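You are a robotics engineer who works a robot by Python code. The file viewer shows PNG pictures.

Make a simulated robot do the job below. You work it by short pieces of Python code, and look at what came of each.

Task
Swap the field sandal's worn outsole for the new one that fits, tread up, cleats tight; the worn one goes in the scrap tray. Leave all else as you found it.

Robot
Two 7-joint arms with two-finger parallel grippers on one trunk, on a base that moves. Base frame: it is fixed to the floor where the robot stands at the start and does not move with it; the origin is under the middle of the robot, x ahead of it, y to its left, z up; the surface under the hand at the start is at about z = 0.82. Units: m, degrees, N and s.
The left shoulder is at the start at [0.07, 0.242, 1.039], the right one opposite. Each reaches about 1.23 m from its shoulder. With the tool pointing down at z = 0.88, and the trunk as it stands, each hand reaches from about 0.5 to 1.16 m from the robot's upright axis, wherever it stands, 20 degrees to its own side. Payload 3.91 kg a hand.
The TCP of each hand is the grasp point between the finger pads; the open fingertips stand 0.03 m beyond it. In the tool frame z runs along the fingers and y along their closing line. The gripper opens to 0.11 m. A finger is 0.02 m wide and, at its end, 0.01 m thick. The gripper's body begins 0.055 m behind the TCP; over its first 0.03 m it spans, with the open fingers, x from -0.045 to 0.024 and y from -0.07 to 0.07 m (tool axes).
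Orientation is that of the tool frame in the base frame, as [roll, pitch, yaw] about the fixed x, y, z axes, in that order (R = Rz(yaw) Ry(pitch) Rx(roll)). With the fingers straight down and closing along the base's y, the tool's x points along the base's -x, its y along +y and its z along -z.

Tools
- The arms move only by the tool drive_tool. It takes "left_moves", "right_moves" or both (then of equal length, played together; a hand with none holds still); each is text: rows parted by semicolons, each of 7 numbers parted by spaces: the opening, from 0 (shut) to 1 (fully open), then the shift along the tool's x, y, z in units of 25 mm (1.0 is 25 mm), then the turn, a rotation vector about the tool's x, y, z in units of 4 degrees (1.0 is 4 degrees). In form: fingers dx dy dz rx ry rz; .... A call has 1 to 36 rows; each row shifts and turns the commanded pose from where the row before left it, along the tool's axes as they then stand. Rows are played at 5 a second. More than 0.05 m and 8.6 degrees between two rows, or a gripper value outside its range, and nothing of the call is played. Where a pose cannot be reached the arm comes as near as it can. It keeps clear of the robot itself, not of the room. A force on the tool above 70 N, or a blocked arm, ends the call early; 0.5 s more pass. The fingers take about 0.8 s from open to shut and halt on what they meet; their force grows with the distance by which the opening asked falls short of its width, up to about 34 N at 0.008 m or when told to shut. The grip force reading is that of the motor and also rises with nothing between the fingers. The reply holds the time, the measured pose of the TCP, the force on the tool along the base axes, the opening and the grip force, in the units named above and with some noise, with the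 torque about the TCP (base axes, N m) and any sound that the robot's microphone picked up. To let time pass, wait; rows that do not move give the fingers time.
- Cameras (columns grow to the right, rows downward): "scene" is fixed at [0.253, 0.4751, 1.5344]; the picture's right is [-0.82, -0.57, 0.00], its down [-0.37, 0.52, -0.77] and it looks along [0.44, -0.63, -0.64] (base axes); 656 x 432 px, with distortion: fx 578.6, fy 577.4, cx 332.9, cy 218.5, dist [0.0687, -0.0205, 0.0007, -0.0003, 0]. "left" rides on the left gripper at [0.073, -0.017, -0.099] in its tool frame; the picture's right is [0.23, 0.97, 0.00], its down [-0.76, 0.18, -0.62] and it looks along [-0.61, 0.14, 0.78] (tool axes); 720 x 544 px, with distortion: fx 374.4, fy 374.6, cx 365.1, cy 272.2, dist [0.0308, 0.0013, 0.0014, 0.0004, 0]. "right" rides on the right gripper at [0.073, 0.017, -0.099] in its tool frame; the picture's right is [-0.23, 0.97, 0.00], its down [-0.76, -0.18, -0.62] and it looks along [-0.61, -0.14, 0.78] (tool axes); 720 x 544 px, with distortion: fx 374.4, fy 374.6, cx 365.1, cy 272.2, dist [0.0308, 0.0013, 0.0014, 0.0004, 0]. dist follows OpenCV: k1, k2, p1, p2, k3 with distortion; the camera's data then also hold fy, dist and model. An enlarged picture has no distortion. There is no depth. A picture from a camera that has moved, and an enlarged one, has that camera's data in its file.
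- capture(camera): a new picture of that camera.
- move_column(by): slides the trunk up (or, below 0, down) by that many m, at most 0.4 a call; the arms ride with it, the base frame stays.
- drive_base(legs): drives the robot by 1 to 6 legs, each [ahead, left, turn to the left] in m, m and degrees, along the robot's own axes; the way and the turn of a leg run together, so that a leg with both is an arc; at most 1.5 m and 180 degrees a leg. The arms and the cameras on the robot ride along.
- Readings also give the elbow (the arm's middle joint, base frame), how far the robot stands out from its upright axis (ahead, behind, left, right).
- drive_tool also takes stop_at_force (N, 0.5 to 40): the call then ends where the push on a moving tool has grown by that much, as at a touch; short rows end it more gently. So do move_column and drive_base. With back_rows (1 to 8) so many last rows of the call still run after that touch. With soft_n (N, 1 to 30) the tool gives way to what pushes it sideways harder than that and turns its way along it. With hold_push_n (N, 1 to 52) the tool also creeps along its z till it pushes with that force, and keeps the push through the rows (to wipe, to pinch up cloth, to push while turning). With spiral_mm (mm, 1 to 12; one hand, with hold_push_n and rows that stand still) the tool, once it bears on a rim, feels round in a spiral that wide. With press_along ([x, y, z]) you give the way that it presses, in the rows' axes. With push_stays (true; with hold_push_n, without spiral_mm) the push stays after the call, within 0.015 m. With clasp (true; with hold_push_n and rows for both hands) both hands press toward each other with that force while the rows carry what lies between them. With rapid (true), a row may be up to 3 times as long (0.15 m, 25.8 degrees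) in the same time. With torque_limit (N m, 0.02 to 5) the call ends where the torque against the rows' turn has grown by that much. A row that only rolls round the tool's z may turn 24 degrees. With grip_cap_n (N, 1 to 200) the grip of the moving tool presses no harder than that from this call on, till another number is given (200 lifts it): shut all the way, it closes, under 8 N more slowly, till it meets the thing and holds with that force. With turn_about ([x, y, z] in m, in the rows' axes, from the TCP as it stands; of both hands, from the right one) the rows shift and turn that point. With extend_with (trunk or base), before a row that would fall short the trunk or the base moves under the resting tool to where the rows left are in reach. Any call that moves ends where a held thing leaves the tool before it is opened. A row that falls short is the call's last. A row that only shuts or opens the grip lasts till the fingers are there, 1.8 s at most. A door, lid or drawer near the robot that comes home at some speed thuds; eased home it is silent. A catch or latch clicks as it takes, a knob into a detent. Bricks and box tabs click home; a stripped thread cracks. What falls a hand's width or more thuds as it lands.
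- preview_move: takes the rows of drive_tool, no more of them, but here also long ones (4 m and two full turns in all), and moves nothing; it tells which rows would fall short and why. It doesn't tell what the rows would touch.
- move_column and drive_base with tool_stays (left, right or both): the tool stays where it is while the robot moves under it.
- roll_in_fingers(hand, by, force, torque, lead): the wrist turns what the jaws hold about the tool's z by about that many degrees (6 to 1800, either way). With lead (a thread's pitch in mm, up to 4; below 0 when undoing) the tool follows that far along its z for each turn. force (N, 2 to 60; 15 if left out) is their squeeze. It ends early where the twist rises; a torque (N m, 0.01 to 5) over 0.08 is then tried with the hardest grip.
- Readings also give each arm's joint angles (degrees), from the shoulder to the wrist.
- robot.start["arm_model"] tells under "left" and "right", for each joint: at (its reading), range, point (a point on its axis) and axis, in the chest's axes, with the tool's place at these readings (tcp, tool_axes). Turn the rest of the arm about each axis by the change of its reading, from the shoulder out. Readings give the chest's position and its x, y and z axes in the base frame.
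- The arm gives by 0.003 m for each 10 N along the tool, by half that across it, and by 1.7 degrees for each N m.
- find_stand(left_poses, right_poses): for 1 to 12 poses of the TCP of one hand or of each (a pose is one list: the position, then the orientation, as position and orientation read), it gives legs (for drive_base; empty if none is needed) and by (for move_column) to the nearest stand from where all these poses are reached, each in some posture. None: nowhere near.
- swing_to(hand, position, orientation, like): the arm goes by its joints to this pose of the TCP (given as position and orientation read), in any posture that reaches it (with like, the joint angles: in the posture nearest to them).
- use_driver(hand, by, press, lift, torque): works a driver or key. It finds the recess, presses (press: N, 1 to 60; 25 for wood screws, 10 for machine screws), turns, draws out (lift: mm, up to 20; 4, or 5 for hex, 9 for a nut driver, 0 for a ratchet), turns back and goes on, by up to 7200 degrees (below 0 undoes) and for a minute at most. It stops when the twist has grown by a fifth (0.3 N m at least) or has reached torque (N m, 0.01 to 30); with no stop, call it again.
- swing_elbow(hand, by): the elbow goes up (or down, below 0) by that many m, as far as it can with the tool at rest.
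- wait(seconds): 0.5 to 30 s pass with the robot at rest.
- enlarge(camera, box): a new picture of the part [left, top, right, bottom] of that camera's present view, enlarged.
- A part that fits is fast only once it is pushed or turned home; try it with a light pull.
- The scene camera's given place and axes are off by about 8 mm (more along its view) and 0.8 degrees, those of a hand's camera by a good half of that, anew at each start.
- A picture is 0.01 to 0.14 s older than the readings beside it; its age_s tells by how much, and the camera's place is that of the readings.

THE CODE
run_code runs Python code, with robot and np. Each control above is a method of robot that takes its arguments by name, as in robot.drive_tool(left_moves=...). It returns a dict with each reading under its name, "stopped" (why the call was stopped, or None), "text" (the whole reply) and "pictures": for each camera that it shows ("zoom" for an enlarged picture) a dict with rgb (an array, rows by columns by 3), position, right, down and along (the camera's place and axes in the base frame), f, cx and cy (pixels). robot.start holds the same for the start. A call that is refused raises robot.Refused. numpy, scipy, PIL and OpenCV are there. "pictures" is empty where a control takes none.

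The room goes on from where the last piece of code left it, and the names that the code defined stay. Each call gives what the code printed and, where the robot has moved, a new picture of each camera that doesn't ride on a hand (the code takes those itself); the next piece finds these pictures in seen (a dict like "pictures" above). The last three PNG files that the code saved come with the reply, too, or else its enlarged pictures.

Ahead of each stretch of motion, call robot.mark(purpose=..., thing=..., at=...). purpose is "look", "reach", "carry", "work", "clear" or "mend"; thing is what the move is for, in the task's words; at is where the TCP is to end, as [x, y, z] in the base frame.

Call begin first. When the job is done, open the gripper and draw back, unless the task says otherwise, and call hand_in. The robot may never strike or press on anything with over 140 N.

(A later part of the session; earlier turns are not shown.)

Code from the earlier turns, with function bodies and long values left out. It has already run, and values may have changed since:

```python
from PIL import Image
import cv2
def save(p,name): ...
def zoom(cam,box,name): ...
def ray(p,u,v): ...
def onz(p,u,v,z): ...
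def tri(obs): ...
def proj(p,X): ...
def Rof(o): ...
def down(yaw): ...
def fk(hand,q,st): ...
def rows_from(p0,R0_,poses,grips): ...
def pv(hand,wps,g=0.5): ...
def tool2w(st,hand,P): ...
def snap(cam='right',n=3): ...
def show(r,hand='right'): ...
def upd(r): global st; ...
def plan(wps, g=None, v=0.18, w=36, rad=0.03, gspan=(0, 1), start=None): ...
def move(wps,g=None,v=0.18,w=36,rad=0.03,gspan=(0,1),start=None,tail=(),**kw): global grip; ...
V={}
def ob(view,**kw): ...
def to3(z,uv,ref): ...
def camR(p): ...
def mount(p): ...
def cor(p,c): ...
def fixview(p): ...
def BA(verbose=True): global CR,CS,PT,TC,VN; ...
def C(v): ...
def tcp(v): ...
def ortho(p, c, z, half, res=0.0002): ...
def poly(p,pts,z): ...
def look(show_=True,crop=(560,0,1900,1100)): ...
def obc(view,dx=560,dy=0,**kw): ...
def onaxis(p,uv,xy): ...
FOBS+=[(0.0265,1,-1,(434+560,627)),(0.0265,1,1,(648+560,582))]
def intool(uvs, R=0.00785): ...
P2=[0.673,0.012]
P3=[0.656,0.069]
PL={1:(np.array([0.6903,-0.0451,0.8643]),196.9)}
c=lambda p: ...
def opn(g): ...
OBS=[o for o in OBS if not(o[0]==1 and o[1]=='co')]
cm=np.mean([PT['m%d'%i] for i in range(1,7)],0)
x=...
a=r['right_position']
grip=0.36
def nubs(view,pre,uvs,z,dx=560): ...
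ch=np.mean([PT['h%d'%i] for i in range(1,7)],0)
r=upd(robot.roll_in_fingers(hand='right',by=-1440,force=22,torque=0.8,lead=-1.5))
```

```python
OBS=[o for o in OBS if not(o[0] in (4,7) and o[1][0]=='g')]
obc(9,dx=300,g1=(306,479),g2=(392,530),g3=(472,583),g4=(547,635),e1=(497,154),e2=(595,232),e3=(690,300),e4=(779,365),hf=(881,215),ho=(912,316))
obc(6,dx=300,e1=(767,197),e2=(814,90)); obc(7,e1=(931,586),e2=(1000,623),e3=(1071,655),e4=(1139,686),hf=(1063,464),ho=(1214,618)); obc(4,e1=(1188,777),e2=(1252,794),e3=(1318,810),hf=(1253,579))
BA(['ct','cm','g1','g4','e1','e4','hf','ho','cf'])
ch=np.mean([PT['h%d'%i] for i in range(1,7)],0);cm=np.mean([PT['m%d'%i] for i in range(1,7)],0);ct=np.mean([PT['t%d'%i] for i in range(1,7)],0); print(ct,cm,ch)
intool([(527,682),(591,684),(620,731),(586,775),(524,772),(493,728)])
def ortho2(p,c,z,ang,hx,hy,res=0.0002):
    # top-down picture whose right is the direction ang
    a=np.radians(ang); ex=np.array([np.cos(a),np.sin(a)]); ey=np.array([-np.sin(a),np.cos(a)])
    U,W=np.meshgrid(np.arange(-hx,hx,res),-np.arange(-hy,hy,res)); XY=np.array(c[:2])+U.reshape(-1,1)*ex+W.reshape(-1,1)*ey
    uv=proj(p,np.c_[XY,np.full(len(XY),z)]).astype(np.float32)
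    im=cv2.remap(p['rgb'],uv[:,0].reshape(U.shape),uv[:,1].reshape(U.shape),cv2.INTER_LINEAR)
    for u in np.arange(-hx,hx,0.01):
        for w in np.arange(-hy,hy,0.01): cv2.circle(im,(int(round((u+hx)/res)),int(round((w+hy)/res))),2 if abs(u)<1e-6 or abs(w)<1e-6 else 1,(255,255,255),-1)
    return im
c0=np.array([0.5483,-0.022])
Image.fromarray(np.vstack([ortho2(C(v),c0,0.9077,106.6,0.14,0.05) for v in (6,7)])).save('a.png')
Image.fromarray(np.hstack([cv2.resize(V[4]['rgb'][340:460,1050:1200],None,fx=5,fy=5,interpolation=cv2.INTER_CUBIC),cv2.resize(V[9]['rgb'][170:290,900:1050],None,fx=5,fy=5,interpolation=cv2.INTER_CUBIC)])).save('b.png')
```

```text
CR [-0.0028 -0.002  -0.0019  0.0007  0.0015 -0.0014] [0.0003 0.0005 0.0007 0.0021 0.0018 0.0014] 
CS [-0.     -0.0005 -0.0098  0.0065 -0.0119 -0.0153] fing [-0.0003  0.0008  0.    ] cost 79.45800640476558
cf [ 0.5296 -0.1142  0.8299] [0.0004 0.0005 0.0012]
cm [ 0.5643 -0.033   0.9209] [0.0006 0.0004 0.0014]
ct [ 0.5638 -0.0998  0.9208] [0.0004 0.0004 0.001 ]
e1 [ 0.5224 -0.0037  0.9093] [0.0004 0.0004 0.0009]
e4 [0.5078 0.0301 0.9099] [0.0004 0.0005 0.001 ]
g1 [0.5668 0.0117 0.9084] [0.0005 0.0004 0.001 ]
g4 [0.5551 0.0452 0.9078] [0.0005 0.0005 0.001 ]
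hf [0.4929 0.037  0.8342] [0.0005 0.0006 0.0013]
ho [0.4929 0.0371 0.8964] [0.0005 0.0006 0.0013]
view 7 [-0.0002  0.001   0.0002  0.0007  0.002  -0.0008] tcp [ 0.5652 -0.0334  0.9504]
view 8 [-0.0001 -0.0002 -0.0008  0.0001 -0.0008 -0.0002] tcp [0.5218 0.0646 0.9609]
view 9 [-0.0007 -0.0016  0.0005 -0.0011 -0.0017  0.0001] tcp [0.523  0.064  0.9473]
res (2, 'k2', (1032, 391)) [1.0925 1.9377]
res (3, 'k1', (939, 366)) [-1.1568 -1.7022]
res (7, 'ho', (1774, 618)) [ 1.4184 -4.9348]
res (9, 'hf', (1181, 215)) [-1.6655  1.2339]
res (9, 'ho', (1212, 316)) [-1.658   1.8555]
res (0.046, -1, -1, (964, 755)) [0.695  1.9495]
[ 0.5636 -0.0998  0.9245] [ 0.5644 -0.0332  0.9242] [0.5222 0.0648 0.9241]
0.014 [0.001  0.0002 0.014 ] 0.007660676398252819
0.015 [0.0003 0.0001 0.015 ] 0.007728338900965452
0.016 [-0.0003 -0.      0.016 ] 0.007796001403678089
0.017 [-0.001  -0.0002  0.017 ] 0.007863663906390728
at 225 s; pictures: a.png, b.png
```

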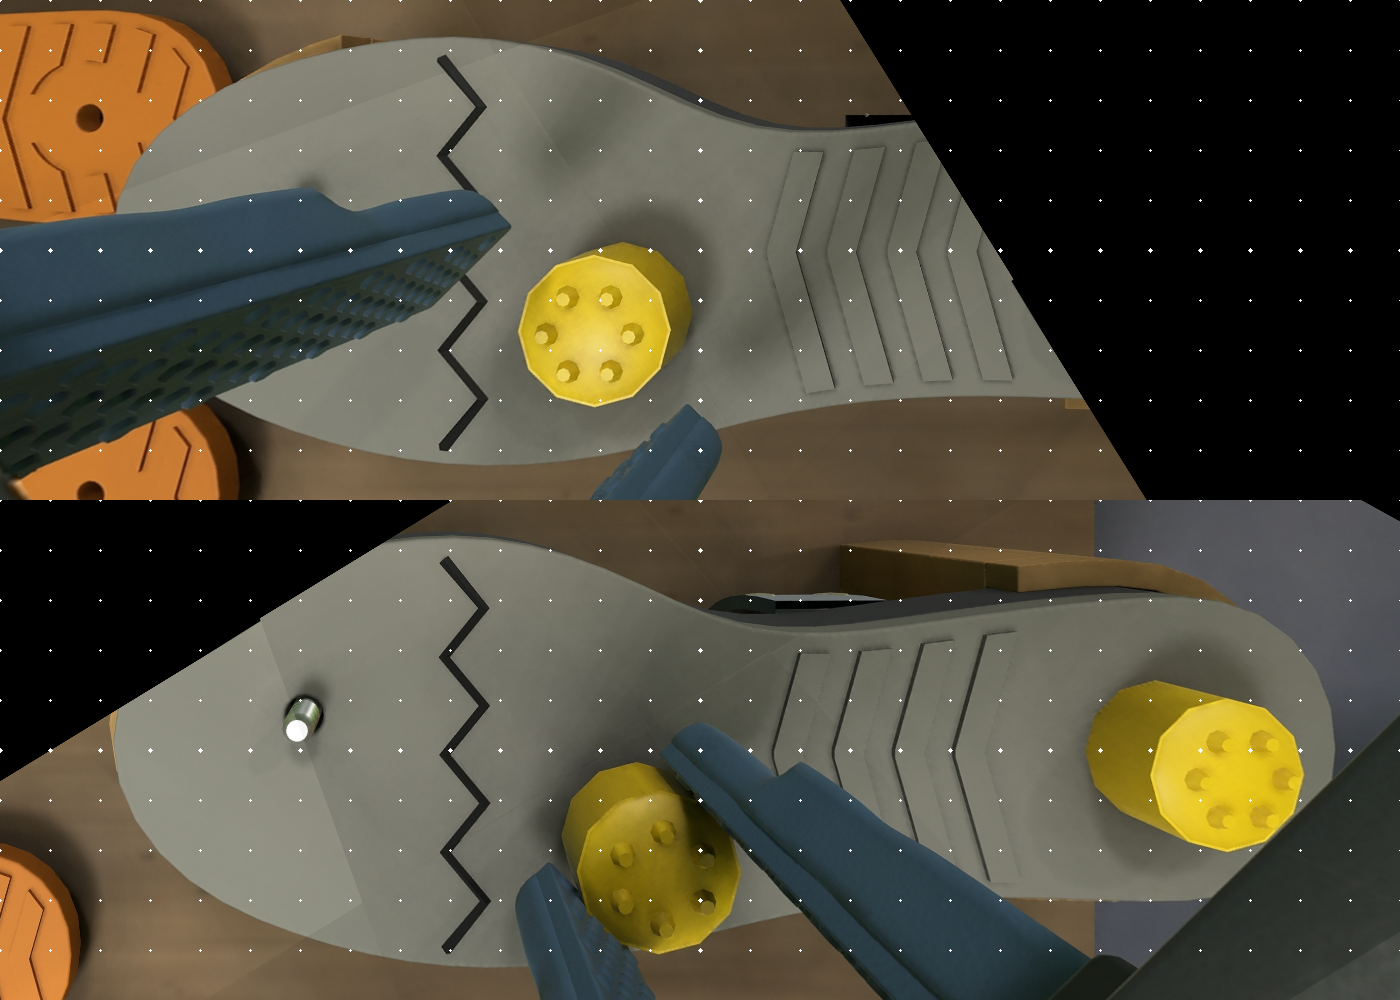

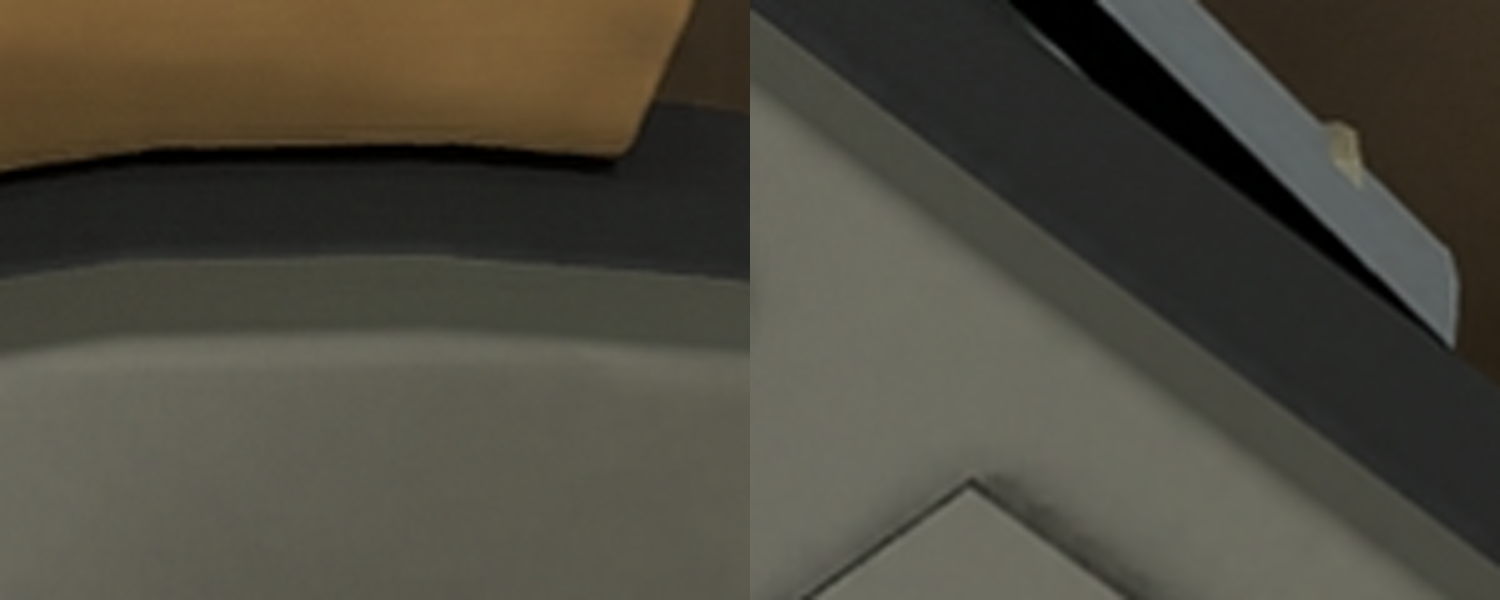

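```python
a=onz(C(4),1130,409,0.9080); print(a,onaxis(C(4),(1130,391),a))
a=onz(C(8),843+300,333,0.9080); print(a,onaxis(C(8),(843+300,318),a))
a=onz(C(9),900+(1100-750)/5,170+337/5,0.9080); print(a)
ex=np.array([np.cos(np.radians(106.6)),np.sin(np.radians(106.6))]); ey=np.array([-ex[1],ex[0]])
GW=c0+0.03*ex-0.003*ey; print(GW)
grip=0.0
robot.mark(purpose='carry',thing='heel cleat',at=[*P3,0.862])
move([[0.5228,0.0648,0.983,247],[*P3,0.96,196.7],[*P3,0.869,196.7]],v=0.15,start=(V[9]['tcp'],V[9]['Rt']))
r=move([[*P3,0.856,196.7]],v=0.012,stop_at_force=3,start=(np.array([*P3,0.869]),down(196.7)))
assert r['stopped'] and abs(r['right_position'][2]-0.862)<0.0035
a=r['right_position']
robot.mark(purpose='clear',thing='heel cleat',at=[*P3,0.862])
grip=0.36; r=upd(robot.drive_tool(right_moves=opn(grip)[0])); PL[3]=((np.array(a)+r['right_position'])/2,r['right_orientation'][2]%360)
robot.mark(purpose='reach',thing='worn outsole',at=[*GW,0.96])
move([[*PL[3][0][:2],0.97,190],[*GW,0.985,112],[*GW,0.96,112]],g=0.68,gspan=(0.3,0.8),v=0.15,rad=0.04,start=(PL[3][0],Rof(r['right_orientation'])))
look(crop=(300,0,1900,1100))
```

```text
[ 0.5397 -0.1166  0.908 ] [ 0.5395 -0.1164  0.9009]
[0.4972 0.091  0.908 ] [0.4973 0.0912 0.9013]
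[0.5115 0.0125 0.908 ]
[0.5426 0.0076]
t 227.7 stopped None | position=[0.6571, 0.07, 0.868] orientation=[179.9, -0.1, -163.0] force=[-0.4, -0.3, 0.0] moment=[0.0, 0.01, -0.02] gripper_width=0.0261 grasp_force=33.2 joint angles=[88.6, 24.0, -86.0, 110.5, -90.4, 93.4, -110.5] elbow=[0.5797, -0.4291, 1.0335]
  > right joints allow a turn about the tool's z of: [280.0, -60.0]
t 229.6 stopped stopped in row 7 (right hand): the force on the tool changed by as much as was asked; the commanded pose now lies on the row's line, as far along as the tool got | position=[0.6567, 0.0702, 0.8596] orientation=[179.9, -0.1, -163.0] force=[0.2, 0.0, 2.2] moment=[-0.01, -0.01, -0.03] gripper_width=0.0261 grasp_force=33.8 joint angles=[88.2, 24.0, -86.3, 110.5, -90.9, 93.1, -110.5] elbow=[0.5782, -0.431, 1.0274]
  > right joints allow a turn about the tool's z of: [280.0, -60.0]
  > stopped in row 7 (right hand): the force on the tool changed by as much as was asked; the commanded pose now lies on the row's line, as far along as the tool got
t 230.6 stopped None | position=[0.6564, 0.0699, 0.8597] orientation=[179.9, -0.2, -163.0] force=[-0.5, -0.2, 0.7] moment=[0.01, -0.03, -0.02] gripper_width=0.0391 grasp_force=0.0 joint angles=[88.2, 24.0, -86.3, 110.5, -90.9, 93.2, -110.4] elbow=[0.5782, -0.431, 1.0274]
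  > right joints allow a turn about the tool's z of: [280.0, -60.0]
t 234.7 stopped None | position=[0.5385, 0.007, 0.961] orientation=[179.7, 0.1, 111.5] force=[-0.7, -1.0, 0.0] moment=[-0.03, 0.01, -0.03] gripper_width=0.0743 grasp_force=0.1 joint angles=[98.1, 31.5, -83.9, 126.6, -79.0, 94.0, -15.7] elbow=[0.5458, -0.4923, 1.1134]
  > right joints allow a turn about the tool's z of: [190.0, -150.0]
view 10 tcp prior [0.5394 0.0073 0.9615] cam-derived [0.5403 0.0076 0.962 ]
crop origin (300, 0)
at 235 s; pictures: scene, v.png
```

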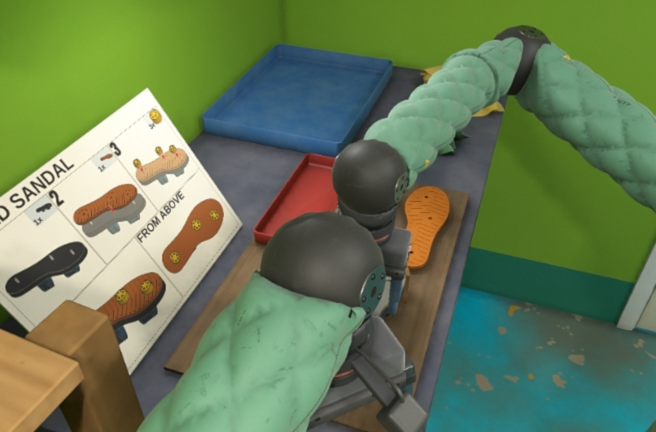

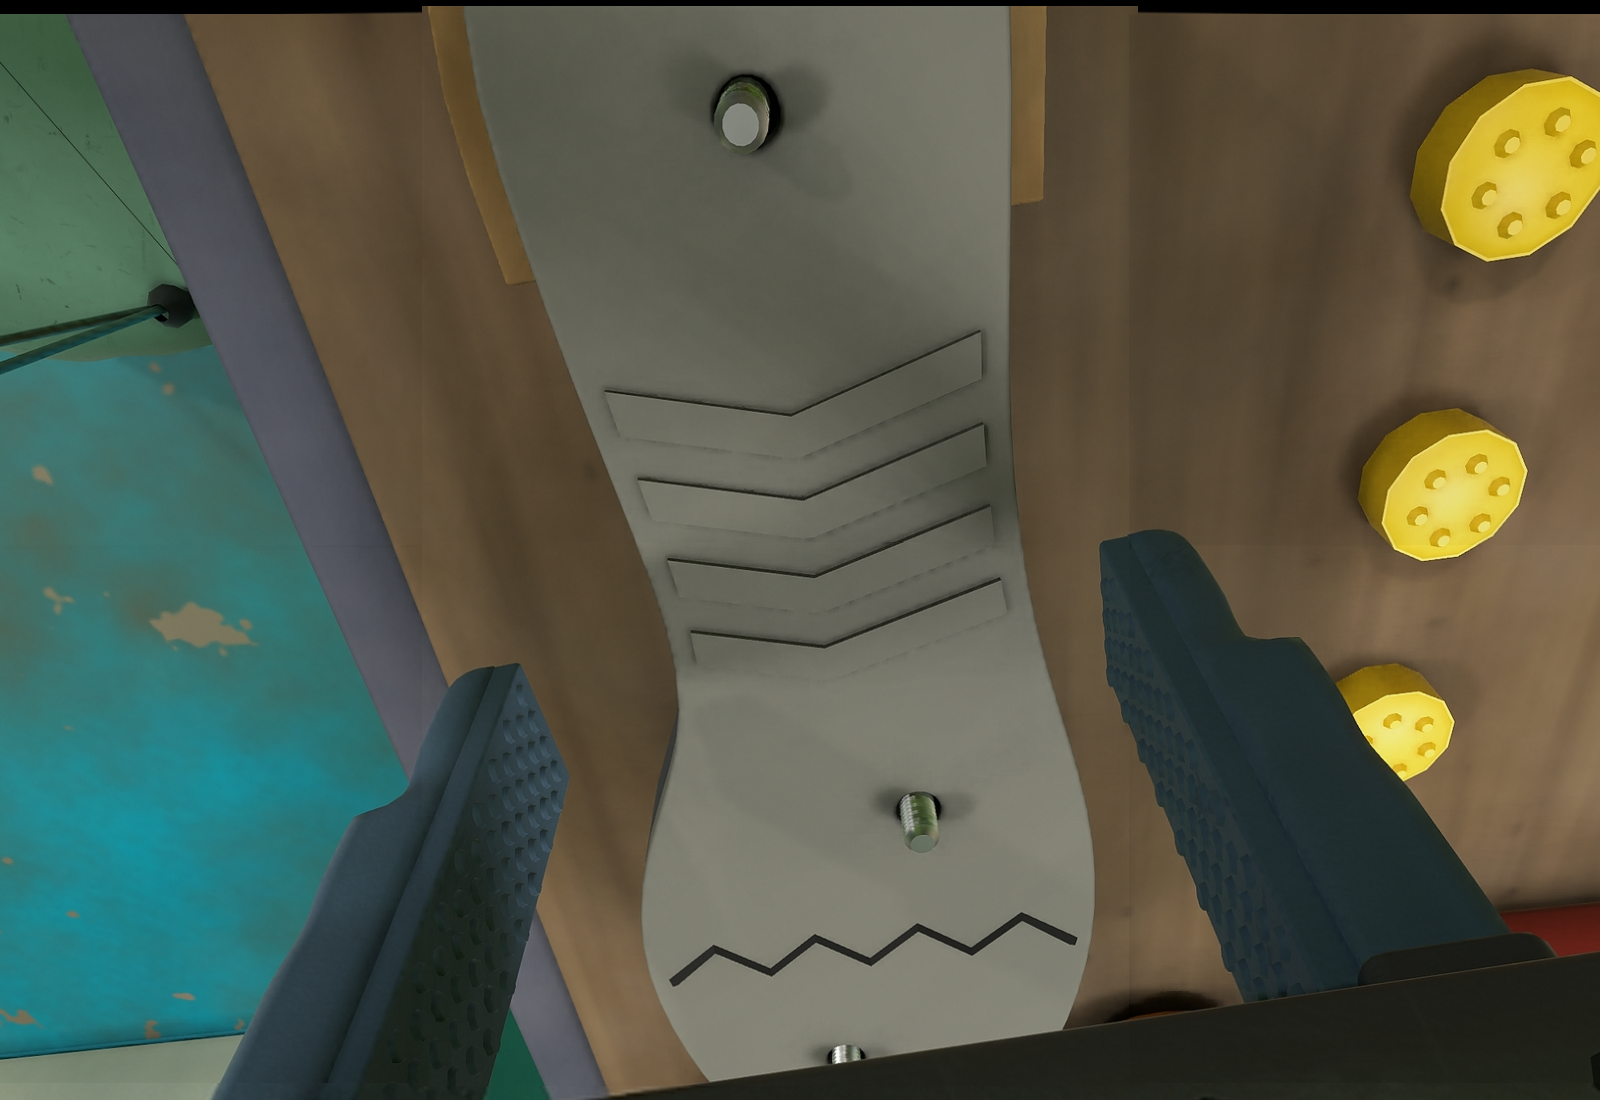

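```python
OBS=[o for o in OBS if not(o[0]==9 and o[1][0] in 'ge') and not(o[0]==7 and o[1]=='ho')]
obc(10,dx=300,k1=(714,945),k2=(771,976),k3=(815,935),k4=(870,966),k5=(918,924),k6=(972,955),k7=(1022,913),g1=(1002,580),g2=(991,507),g3=(985,425),g4=(982,332),e1=(691,633),e2=(667,560),e3=(637,479),e4=(604,391),ho=(506,285),hp=(1043,200))
obc(8,dx=300,ho=(568,511),hp=(948,719)); obc(6,dx=300,hp=(1370,58))
FOBS+=[(0.0743,1,-1,(521+300,662)),(0.0743,-1,-1,(570+300,777)),(0.0743,1,1,(1099+300,542))]
BA(['ct','cm','g1','g4','e1','e4','hf','ho','hp','cf','k4'])
ch=np.mean([PT['h%d'%i] for i in range(1,7)],0);cm=np.mean([PT['m%d'%i] for i in range(1,7)],0);ct=np.mean([PT['t%d'%i] for i in range(1,7)],0); print(ct,cm,ch)
print(onaxis(C(10),(1221,843),cm),onz(C(10),1041,125,0.918),onaxis(C(7),(156+560,251),ct))
Image.fromarray(ortho2(C(10),GW,0.9077,112,0.08,0.05)).save('a.png')
for uvs in ([(1510,144),(1560,123),(1587,155),(1561,207),(1514,226),(1488,197)],[(1438,481),(1480,465),(1503,489),(1483,525),(1444,540),(1420,518)]): nubs(10,'',uvs,0.846,300)
print(PL)
print('tray',[onz(C(0),u+600,v,0.857) for u,v in [(440,527),(588,762),(1340,422),(1302,52)]])
```

```text
CR [-0.0031 -0.0019 -0.0016  0.0013  0.0034 -0.001 ] [0.0003 0.0004 0.0007 0.002  0.0018 0.0013] 
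CS [ 0.0005  0.0001 -0.0105  0.0068 -0.0127 -0.014 ] fing [-0.0003  0.0007  0.    ] cost 117.64431205486704
cf [ 0.5298 -0.1143  0.829 ] [0.0004 0.0005 0.0011]
cm [ 0.5646 -0.0329  0.9201] [0.0005 0.0004 0.0013]
ct [ 0.5641 -0.1     0.9199] [0.0004 0.0004 0.001 ]
e1 [ 0.5224 -0.0035  0.9084] [0.0003 0.0003 0.0008]
e4 [0.5077 0.0311 0.9084] [0.0004 0.0004 0.0008]
g1 [0.567  0.012  0.9082] [0.0004 0.0004 0.0009]
g4 [0.5553 0.0455 0.9079] [0.0004 0.0004 0.0009]
hf [0.4926 0.0392 0.8308] [0.0004 0.0007 0.0014]
ho [0.4924 0.0392 0.8945] [0.0004 0.0005 0.0011]
hp [0.5618 0.0604 0.8956] [0.0005 0.0005 0.0011]
k4 [ 0.5641 -0.0719  0.9076] [0.0004 0.0003 0.0009]
view 8 [-0.0002 -0.     -0.0002  0.0008 -0.0008 -0.0003] tcp [0.5221 0.0642 0.9605]
view 9 [ 0.      0.0001  0.0001 -0.0004 -0.0004 -0.0003] tcp [0.5228 0.0653 0.9486]
view 10 [-0.0001  0.0004  0.0003 -0.0011  0.0007 -0.0003] tcp [0.5394 0.0067 0.9616]
res (2, 'k2', (1032, 391)) [0.8926 1.7913]
res (3, 'k1', (939, 366)) [-1.1356 -1.6675]
res (3, 'k2', (1024, 455)) [-1.0976 -1.8985]
res (8, 'g4', (1155, 788)) [ 1.6648 -1.2064]
res (8, 'g1', (1055, 920)) [ 2.3808 -0.065 ]
res (8, 'cf', (631, 865)) [-1.9062 -0.7454]
res (8, 'ho', (868, 511)) [-5.1246  1.93  ]
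res (8, 'hp', (1248, 719)) [-4.9814  2.5892]
res (10, 'g1', (1302, 580)) [-2.1143  0.0489]
res (10, 'g3', (1285, 425)) [-2.6801  0.2236]
res (10, 'g4', (1282, 332)) [-2.461   0.8816]
res (10, 'ho', (806, 285)) [ 2.5388 -3.6327]
res (10, 'hp', (1343, 200)) [ 1.2087 -4.5553]
res (0.046, -1, -1, (964, 755)) [0.7436 1.8839]
[ 0.5639 -0.0999  0.9236] [ 0.5646 -0.0331  0.9235] [0.5223 0.0646 0.9241]
[ 0.5644 -0.0332  0.916 ] [0.5221 0.0651 0.918 ] [ 0.5639 -0.1     0.9175]
 centre [0.6543 0.069  0.846 ] R 0.007727955187924337 ang -27.62804131331758
 centre [0.6714 0.0133 0.846 ] R 0.007824310528025319 ang -27.712466787002146
{1: (array([ 0.69  , -0.0454,  0.8641]), 196.9), 2: (array([0.6723, 0.0123, 0.8632]), 196.8), 3: (array([0.6565, 0.0701, 0.8597]), 197.0)}
tray [array([ 0.8028, -0.3774,  0.857 ]), array([ 0.9149, -0.3443,  0.857 ]), array([ 0.8342, -0.0765,  0.857 ]), array([ 0.7218, -0.1104,  0.857 ])]
at 235 s; pictures: a.png
```

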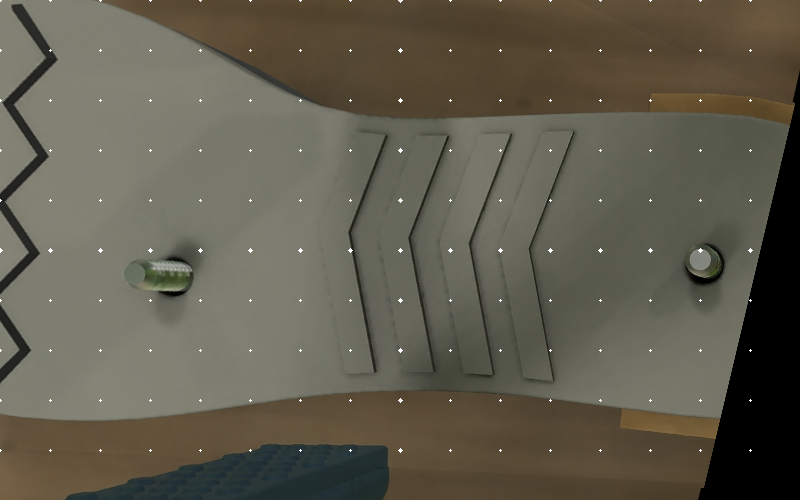

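```python
OBS=[o for o in OBS if not(o[0]==10 and o[1] in('ho','hp'))]
BA(['k4'])
G1=GW-0.0008*ey
robot.mark(purpose='reach',thing='worn outsole',at=[*G1,0.9324])
move([[*G1,0.945,112],[*G1,0.9324,112]],g=0.6,v=0.06,start=tcp(10))
grip=0.38; r=upd(robot.drive_tool(right_moves=opn(grip)[0]))
assert 0.05<r['right_gripper_width']<0.058
robot.mark(purpose='carry',thing='worn outsole',at=[*G1,0.958])
r=move([[*G1,0.958,112]],v=0.025,start=(np.array([*G1,0.9324]),down(112)),stop_at_force=8)
look(crop=(300,0,1900,1100))
```

```text
CR [-0.0031 -0.0021 -0.0018 -0.0004  0.0036 -0.001 ] [0.0003 0.0004 0.0007 0.002  0.0018 0.0013] 
CS [ 0.0011  0.0007 -0.0106  0.0076 -0.0133 -0.014 ] fing [-0.0003  0.0007  0.    ] cost 74.62232609936679
k4 [ 0.564  -0.0719  0.9078] [0.0004 0.0003 0.0009]
view 8 [ 0.     -0.0003 -0.0006  0.0004 -0.0011  0.0003] tcp [0.5219 0.0647 0.9607]
view 9 [-0.0007 -0.0001  0.     -0.0001 -0.0003 -0.0002] tcp [0.5233 0.0648 0.9485]
view 10 [-0.0002  0.0003  0.0007 -0.0016  0.0008 -0.002 ] tcp [0.5394 0.0064 0.9613]
res (2, 'k2', (1032, 391)) [0.8451 1.8401]
res (3, 'k1', (939, 366)) [-1.2026 -1.7109]
res (3, 'k2', (1024, 455)) [-1.1704 -1.8561]
res (0.046, -1, -1, (964, 755)) [0.7386 1.891 ]
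t 236.0 stopped None | position=[0.5448, 0.0074, 0.9312] orientation=[180.0, -0.1, 112.2] force=[-0.5, 0.5, -0.7] moment=[0.01, -0.02, -0.01] gripper_width=0.0662 grasp_force=0.1 joint angles=[96.0, 31.4, -85.5, 126.6, -81.9, 93.1, -16.5] elbow=[0.5475, -0.4904, 1.0946]
  > right joints allow a turn about the tool's z of: [190.0, -150.0]
t 236.8 stopped None | position=[0.5442, 0.009, 0.9317] orientation=[180.0, 0.1, 112.2] force=[-0.2, 0.1, -0.3] moment=[0.02, 0.0, -0.01] gripper_width=0.0556 grasp_force=33.8 joint angles=[96.1, 31.4, -85.5, 126.6, -81.8, 93.1, -16.5] elbow=[0.5475, -0.4904, 1.0946]
  > right joints allow a turn about the tool's z of: [190.0, -150.0]
t 238.8 stopped None | position=[0.5446, 0.0093, 0.9577] orientation=[-180.0, 0.1, 112.1] force=[0.8, 0.8, -1.3] moment=[0.02, 0.01, -0.02] gripper_width=0.0556 grasp_force=34.0 joint angles=[97.5, 31.2, -83.8, 126.0, -79.4, 94.4, -16.7] elbow=[0.5464, -0.493, 1.1059]
  > right joints allow a turn about the tool's z of: [190.0, -150.0]
view 11 tcp prior [0.5447 0.0096 0.958 ] cam-derived [0.5448 0.0099 0.9583]
crop origin (300, 0)
at 239 s; pictures: scene, v.png
```

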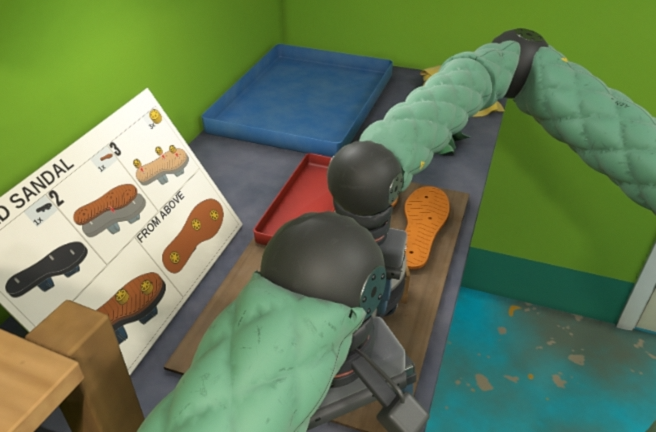

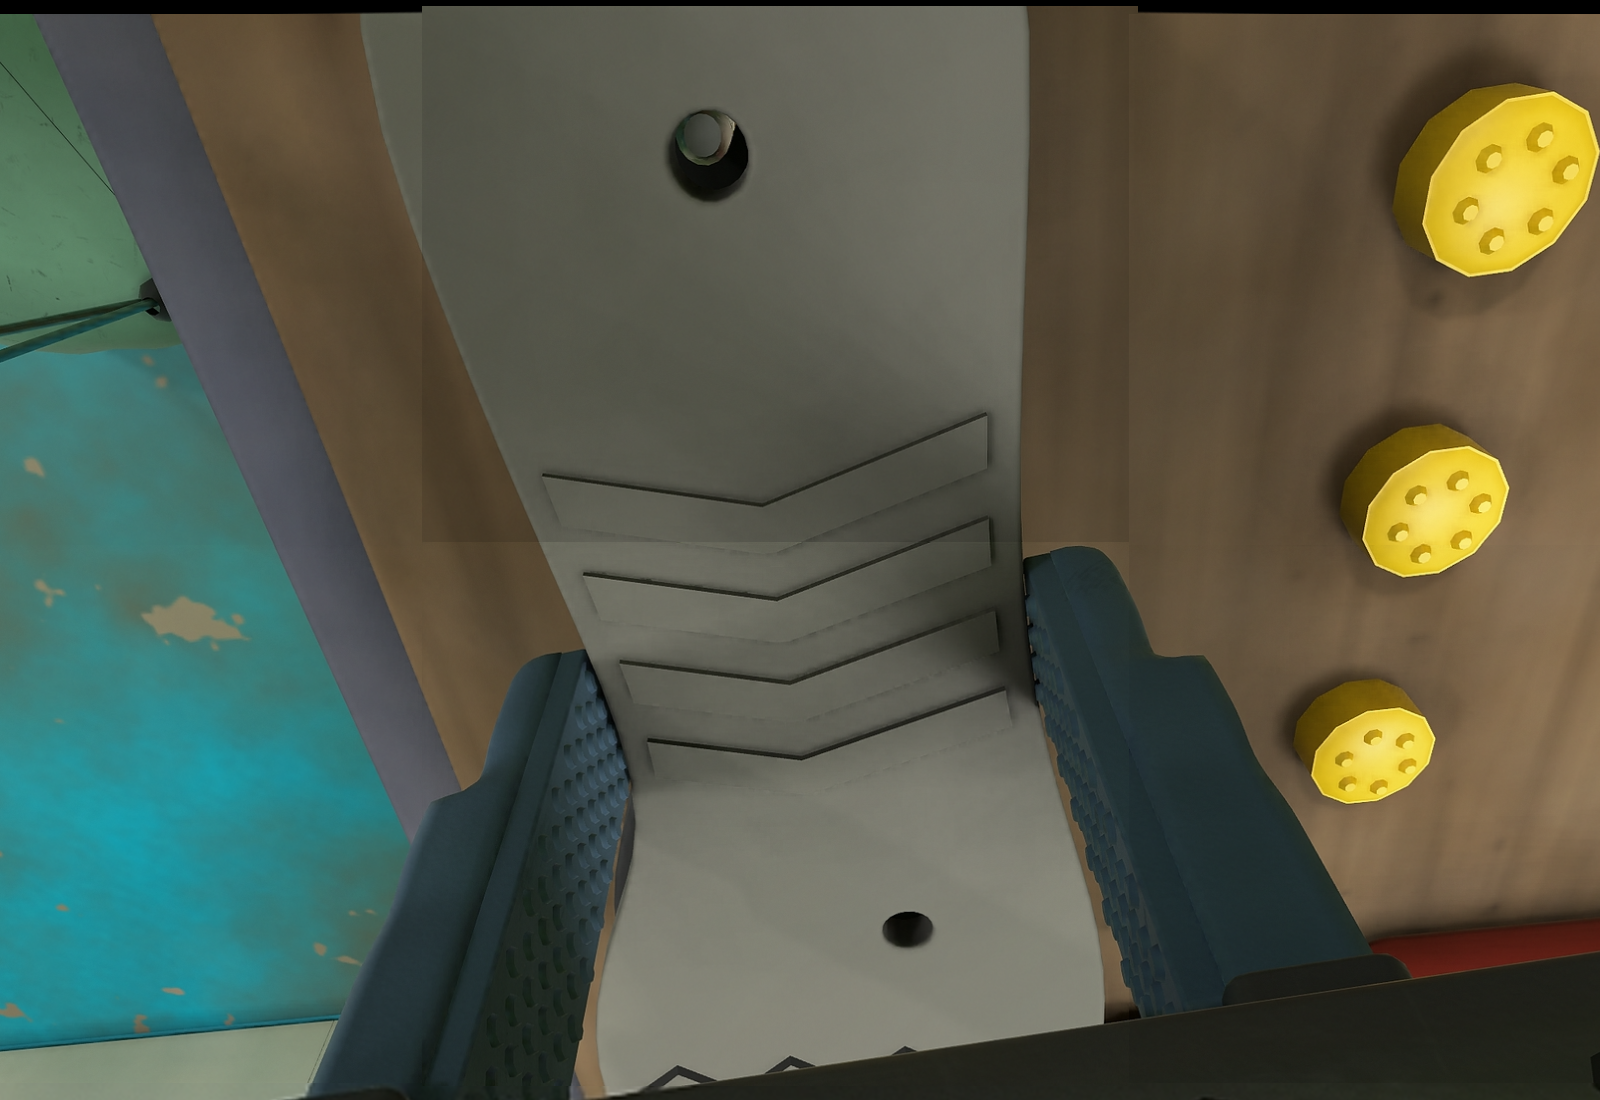

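```python
TR=[0.8142,-0.2021]
robot.mark(purpose='carry',thing='worn outsole',at=[*TR,0.864])
move([[0.56,0.0,0.968,112],[*TR,0.95,112.2],[*TR,0.898,112.2]],v=0.16,rad=0.04,start=(np.array([0.5445,0.0088,0.9578]),V[11]['Rt']))
k=look(crop=(100,0,1700,1100))
Image.fromarray(np.vstack([ortho2(C(k),TR,z,106.8,0.1,0.08,0.0004) for z in (0.857,0.874)])).save('a.png')
```

```text
t 242.3 stopped None | position=[0.8146, -0.2038, 0.8986] orientation=[-180.0, 0.1, 112.1] force=[-0.3, 0.4, -0.2] moment=[0.04, 0.02, 0.01] gripper_width=0.0556 grasp_force=33.0 joint angles=[91.8, 43.6, -87.1, 98.2, -88.6, 93.7, -57.6] elbow=[0.4864, -0.5896, 1.0591]
  > right joints allow a turn about the tool's z of: [230.0, -110.0]
view 12 tcp prior [ 0.8147 -0.2032  0.8987] cam-derived [ 0.8149 -0.2026  0.8989]
crop origin (100, 0)
at 242 s; pictures: scene, v.png, a.png
```

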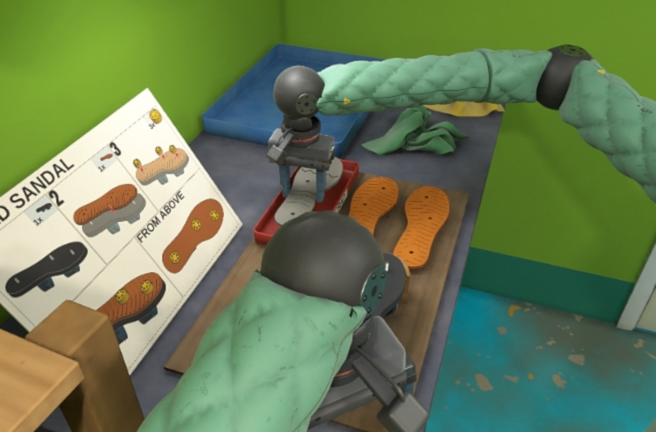

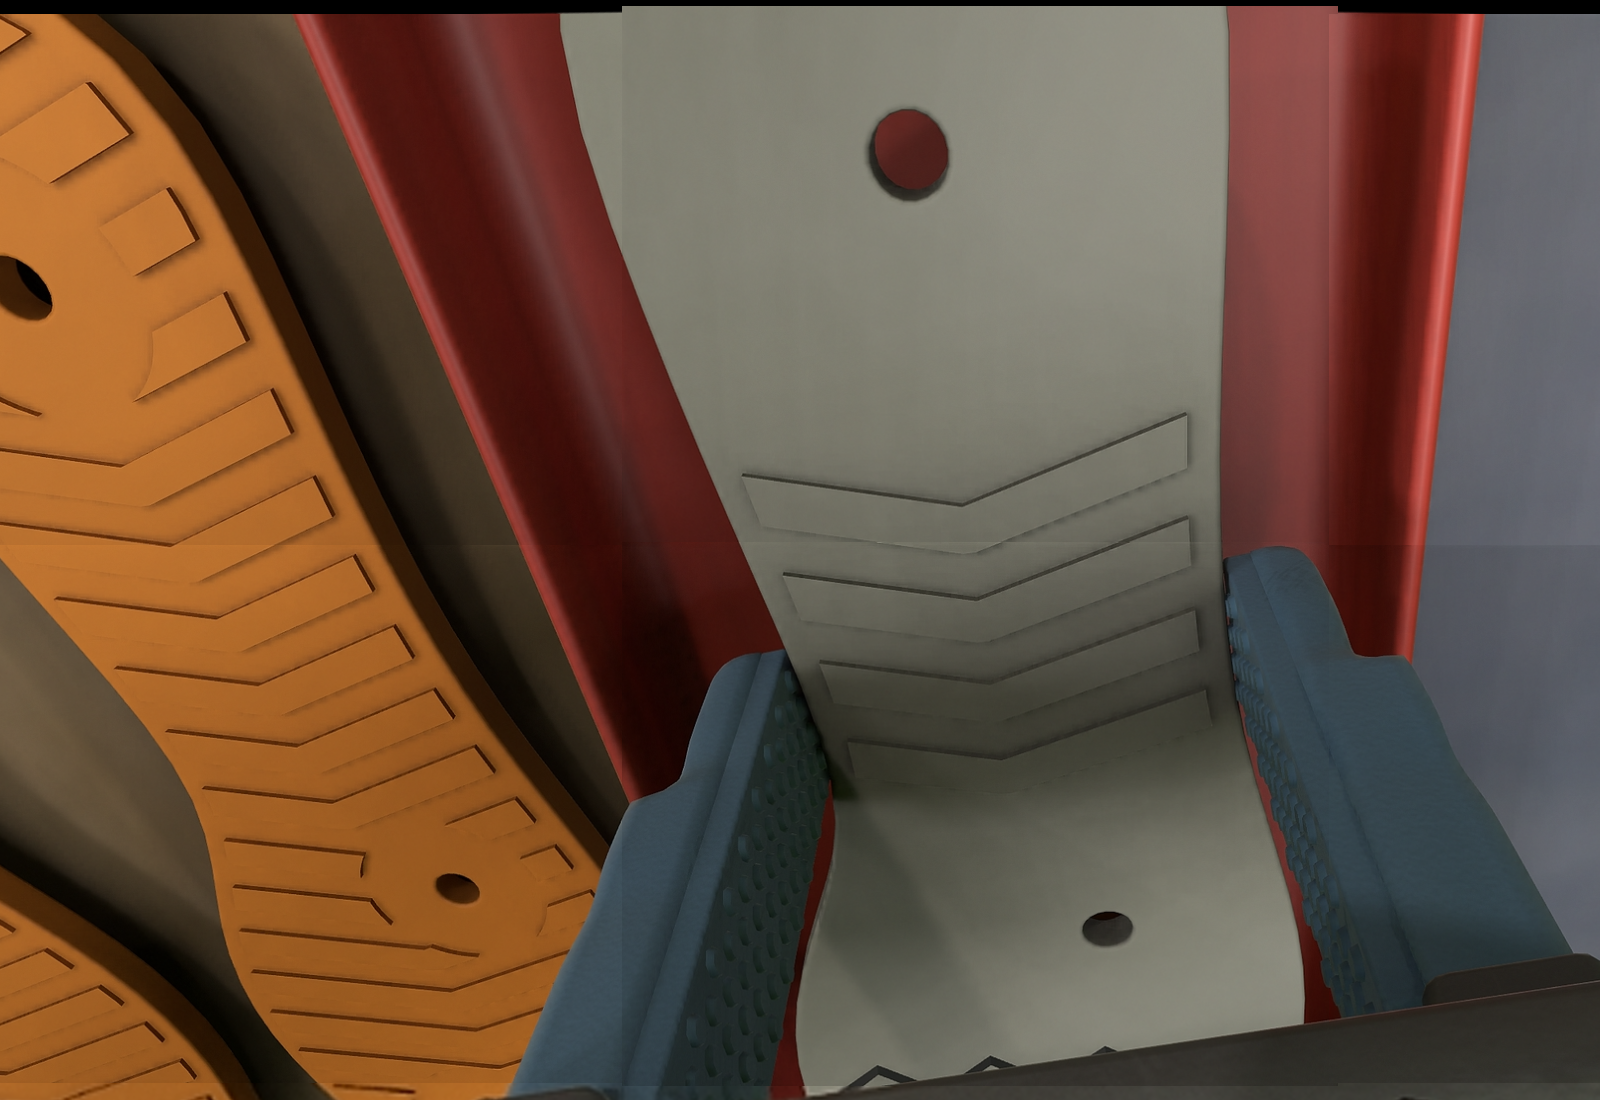

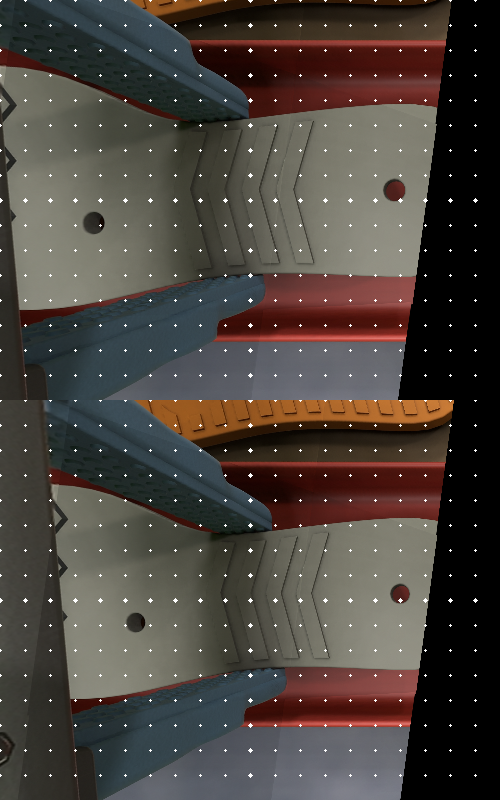

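```python
obc(12,dx=100,Am=(457.5,888.5),Ah=(23,288)); BA(['At','Am','Ah'])
r=move([[*TR,0.858,112.2]],v=0.025,start=tcp(12),stop_at_force=4)
assert r['stopped'] and r['right_position'][2]<0.868
def rigid(A,B):
    A=np.array([c(p) for p in A]);B=np.array([c(p) for p in B]); u=((B-B.mean())*np.conj(A-A.mean())).sum();u/=abs(u)
    f=lambda p:(lambda q:np.array([q.real,q.imag]))((c(p)-A.mean())*u+B.mean())
    print('turn',np.degrees(np.angle(u)),'res',np.abs((A-A.mean())*u+B.mean()-B)); return f,np.degrees(np.angle(u))
f,da=rigid([ct,cm,ch],[PT['At'],PT['Am'],PT['Ah']]); GA=f(G1); print(GA)
a=r['right_position']
robot.mark(purpose='clear',thing='worn outsole',at=a)
grip=0.6; r=upd(robot.drive_tool(right_moves=opn(grip)[0])); a=(np.array(a)+r['right_position'])/2
robot.mark(purpose='reach',thing='new outsole that fits',at=[*GA,0.895])
move([[*a[:2],0.92,112.2],[*GA,0.92,112+da],[*GA,0.895,112+da]],g=0.66,gspan=(0.3,0.8),v=0.14,rad=0.025,start=(a,Rof(r['right_orientation'])))
look(crop=(300,0,1900,1100))
```

```text
CR [-0.0032 -0.0021 -0.0017  0.0001  0.0042 -0.0012] [0.0003 0.0004 0.0006 0.0018 0.0017 0.0012] 
CS [ 0.0012  0.001  -0.0108  0.008  -0.0135 -0.0134] fing [-0.0003  0.0007  0.    ] cost 75.07474130573557
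Ah [ 0.6829 -0.1836  0.8428] [0.0005 0.0005 0.0009]
Am [ 0.724  -0.2814  0.8434] [0.0006 0.0007 0.001 ]
At [ 0.7228 -0.3481  0.8434] [0.0007 0.0008 0.0012]
view 9 [-0.0006 -0.0001  0.     -0.     -0.0003 -0.0002] tcp [0.5232 0.0648 0.9485]
view 10 [-0.0002  0.0003  0.0007 -0.0016  0.0009 -0.0021] tcp [0.5394 0.0065 0.9613]
view 12 [-0.      0.0003  0.0002 -0.0001  0.0001 -0.0002] tcp [ 0.8148 -0.2036  0.8988]
res (2, 'k2', (1032, 391)) [0.8469 1.8383]
res (3, 'k1', (939, 366)) [-1.2008 -1.7033]
res (3, 'k2', (1024, 455)) [-1.1603 -1.8467]
res (0.046, -1, -1, (964, 755)) [0.725 1.89 ]
t 244.8 stopped stopped in row 10 (right hand): the force on the tool changed by as much as was asked; the commanded pose now lies on the row's line, as far along as the tool got | position=[0.8143, -0.2016, 0.8654] orientation=[-180.0, 0.1, 112.1] force=[0.6, 0.2, -1.4] moment=[0.04, 0.04, 0.01] gripper_width=0.0556 grasp_force=33.3 joint angles=[89.6, 43.6, -87.7, 98.5, -90.4, 91.8, -57.2] elbow=[0.4901, -0.5869, 1.0452]
  > right joints allow a turn about the tool's z of: [230.0, -110.0]
  > stopped in row 10 (right hand): the force on the tool changed by as much as was asked; the commanded pose now lies on the row's line, as far along as the tool got
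turn -0.5638726217273715 res [0.0002 0.0001 0.0002]
[ 0.7033 -0.2403]
t 245.4 stopped None | position=[0.8143, -0.2016, 0.865] orientation=[-179.9, 0.1, 112.1] force=[-0.4, 0.3, -0.4] moment=[0.04, -0.01, 0.04] gripper_width=0.0654 grasp_force=0.0 joint angles=[89.6, 43.6, -87.7, 98.5, -90.4, 91.8, -57.3] elbow=[0.4856, -0.5868, 1.0436]
  > right joints allow a turn about the tool's z of: [230.0, -110.0]
t 248.4 stopped None | position=[0.7057, -0.2408, 0.8934] orientation=[-180.0, -0.3, 111.7] force=[0.3, 0.0, 0.4] moment=[-0.01, 0.03, 0.0] gripper_width=0.0734 grasp_force=0.1 joint angles=[91.1, 53.9, -86.2, 114.3, -87.7, 93.6, -51.2] elbow=[0.4153, -0.6546, 1.0526]
  > right joints allow a turn about the tool's z of: [220.0, -120.0]
view 13 tcp prior [ 0.7049 -0.2409  0.893 ] cam-derived [ 0.704  -0.241   0.8925]
crop origin (300, 0)
at 248 s; pictures: scene, v.png
```

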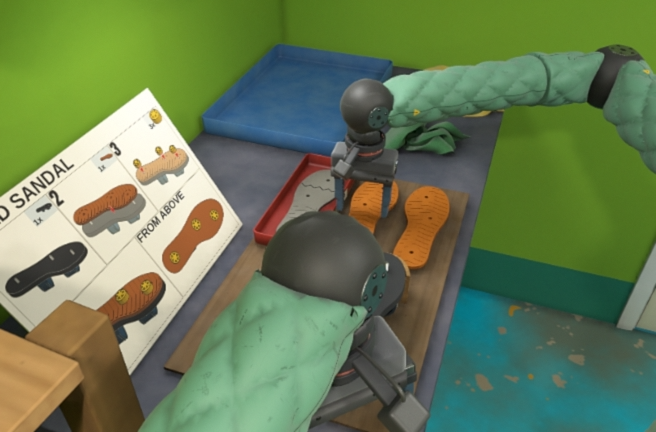

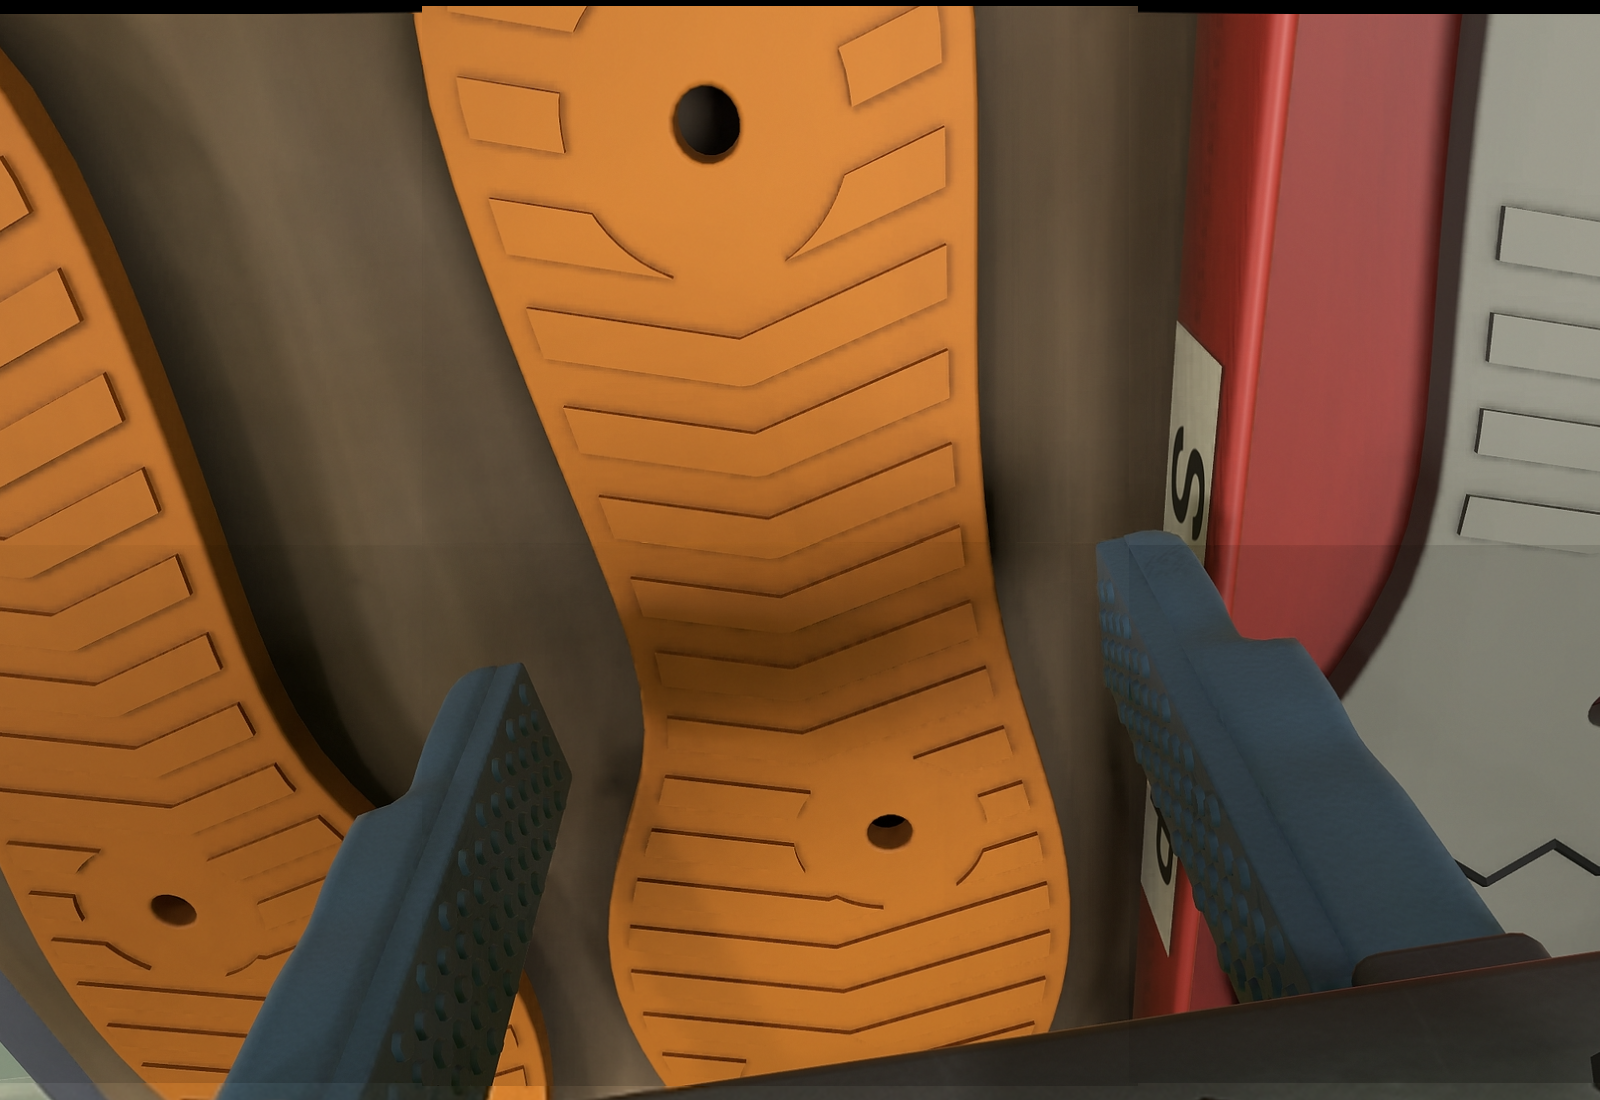

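```python
obc(13,dx=300,Ah=(706.5,124),Am=(889.5,832),Bm=(173.5,910),Sb=(1177,320),St=(1222,367),Pb=(1141,888))
# tread corners seen in both of the last two views
obc(13,dx=300,a1=(946,128),a2=(948,245),a3=(950,351),a4=(953,445),a5=(962,528),a6=(740,339),a7=(754,434),a8=(769,520),a9=(598,497),a10=(630,579))
obc(12,dx=100,a1=(225,293),a2=(271,391),a3=(313,478),a4=(353,557),a5=(393,627),a6=(122,467),a7=(171,546),a8=(218,619),a9=(54,600),a10=(114,669))
BA(['At','Am','Ah','a1','a5','a6','a10','Sb','St'])
a=onz(C(12),100+345,500,PT['Am'][2]); print(a,[proj(C(12),a-[0,0,h])-[100,0] for h in (0.006,0.007,0.008)])
im=V[12]['rgb'][440:560,400:550].copy(); im=cv2.resize(im,None,fx=5,fy=5,interpolation=cv2.INTER_CUBIC); Image.fromarray(im).save('b.png')
f,da=rigid([ct,cm,ch],[PT['At'],PT['Am'],PT['Ah']]); GA=f(G1); print(GA)
Image.fromarray(ortho2(C(13),GA,PT['Am'][2],112+da,0.08,0.06)).save('a.png')
```

```text
CR [-0.0032 -0.0022 -0.0017 -0.0008  0.004  -0.0015] [0.0003 0.0004 0.0006 0.0017 0.0016 0.0012] 
CS [ 0.0014  0.0018 -0.0111  0.0089 -0.0138 -0.0136] fing [-0.0003  0.0007  0.    ] cost 80.70676806145968
Ah [ 0.6829 -0.1837  0.843 ] [0.0004 0.0004 0.0009]
Am [ 0.7242 -0.2813  0.8438] [0.0005 0.0006 0.0009]
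At [ 0.723  -0.348   0.8439] [0.0006 0.0007 0.0012]
Sb [ 0.7456 -0.1969  0.8364] [0.0006 0.0005 0.0012]
St [ 0.7459 -0.1973  0.8551] [0.0006 0.0005 0.0011]
a1 [ 0.7094 -0.1796  0.8451] [0.0004 0.0004 0.0009]
a10 [ 0.678  -0.2402  0.8453] [0.0005 0.0005 0.001 ]
a5 [ 0.7226 -0.2253  0.8458] [0.0005 0.0005 0.0009]
a6 [ 0.6894 -0.2056  0.8451] [0.0005 0.0005 0.0009]
view 10 [-0.0002  0.0003  0.0007 -0.0015  0.0009 -0.002 ] tcp [0.5395 0.0065 0.9613]
view 12 [-0.0001  0.0005  0.0002  0.0001  0.     -0.    ] tcp [ 0.8148 -0.2038  0.8989]
view 13 [-0.0003 -0.0005  0.0005  0.0002 -0.0005 -0.0001] tcp [ 0.7045 -0.2409  0.8922]
res (1, 'Pb', (1041, 1048)) [0.6592 1.9821]
res (2, 'k2', (1032, 391)) [0.8297 1.8304]
res (3, 'k1', (939, 366)) [-1.2039 -1.7148]
res (3, 'k2', (1024, 455)) [-1.1824 -1.8656]
res (0.046, -1, -1, (964, 755)) [0.7319 1.8743]
[ 0.7184 -0.2063  0.8438] [array([[363.3343, 483.5098]]), array([[366.2895, 480.8519]]), array([[369.217 , 478.2189]])]
turn -0.4918931557791513 res [0.0002 0.0001 0.0003]
[ 0.7034 -0.2403]
at 248 s; pictures: b.png, a.png
```

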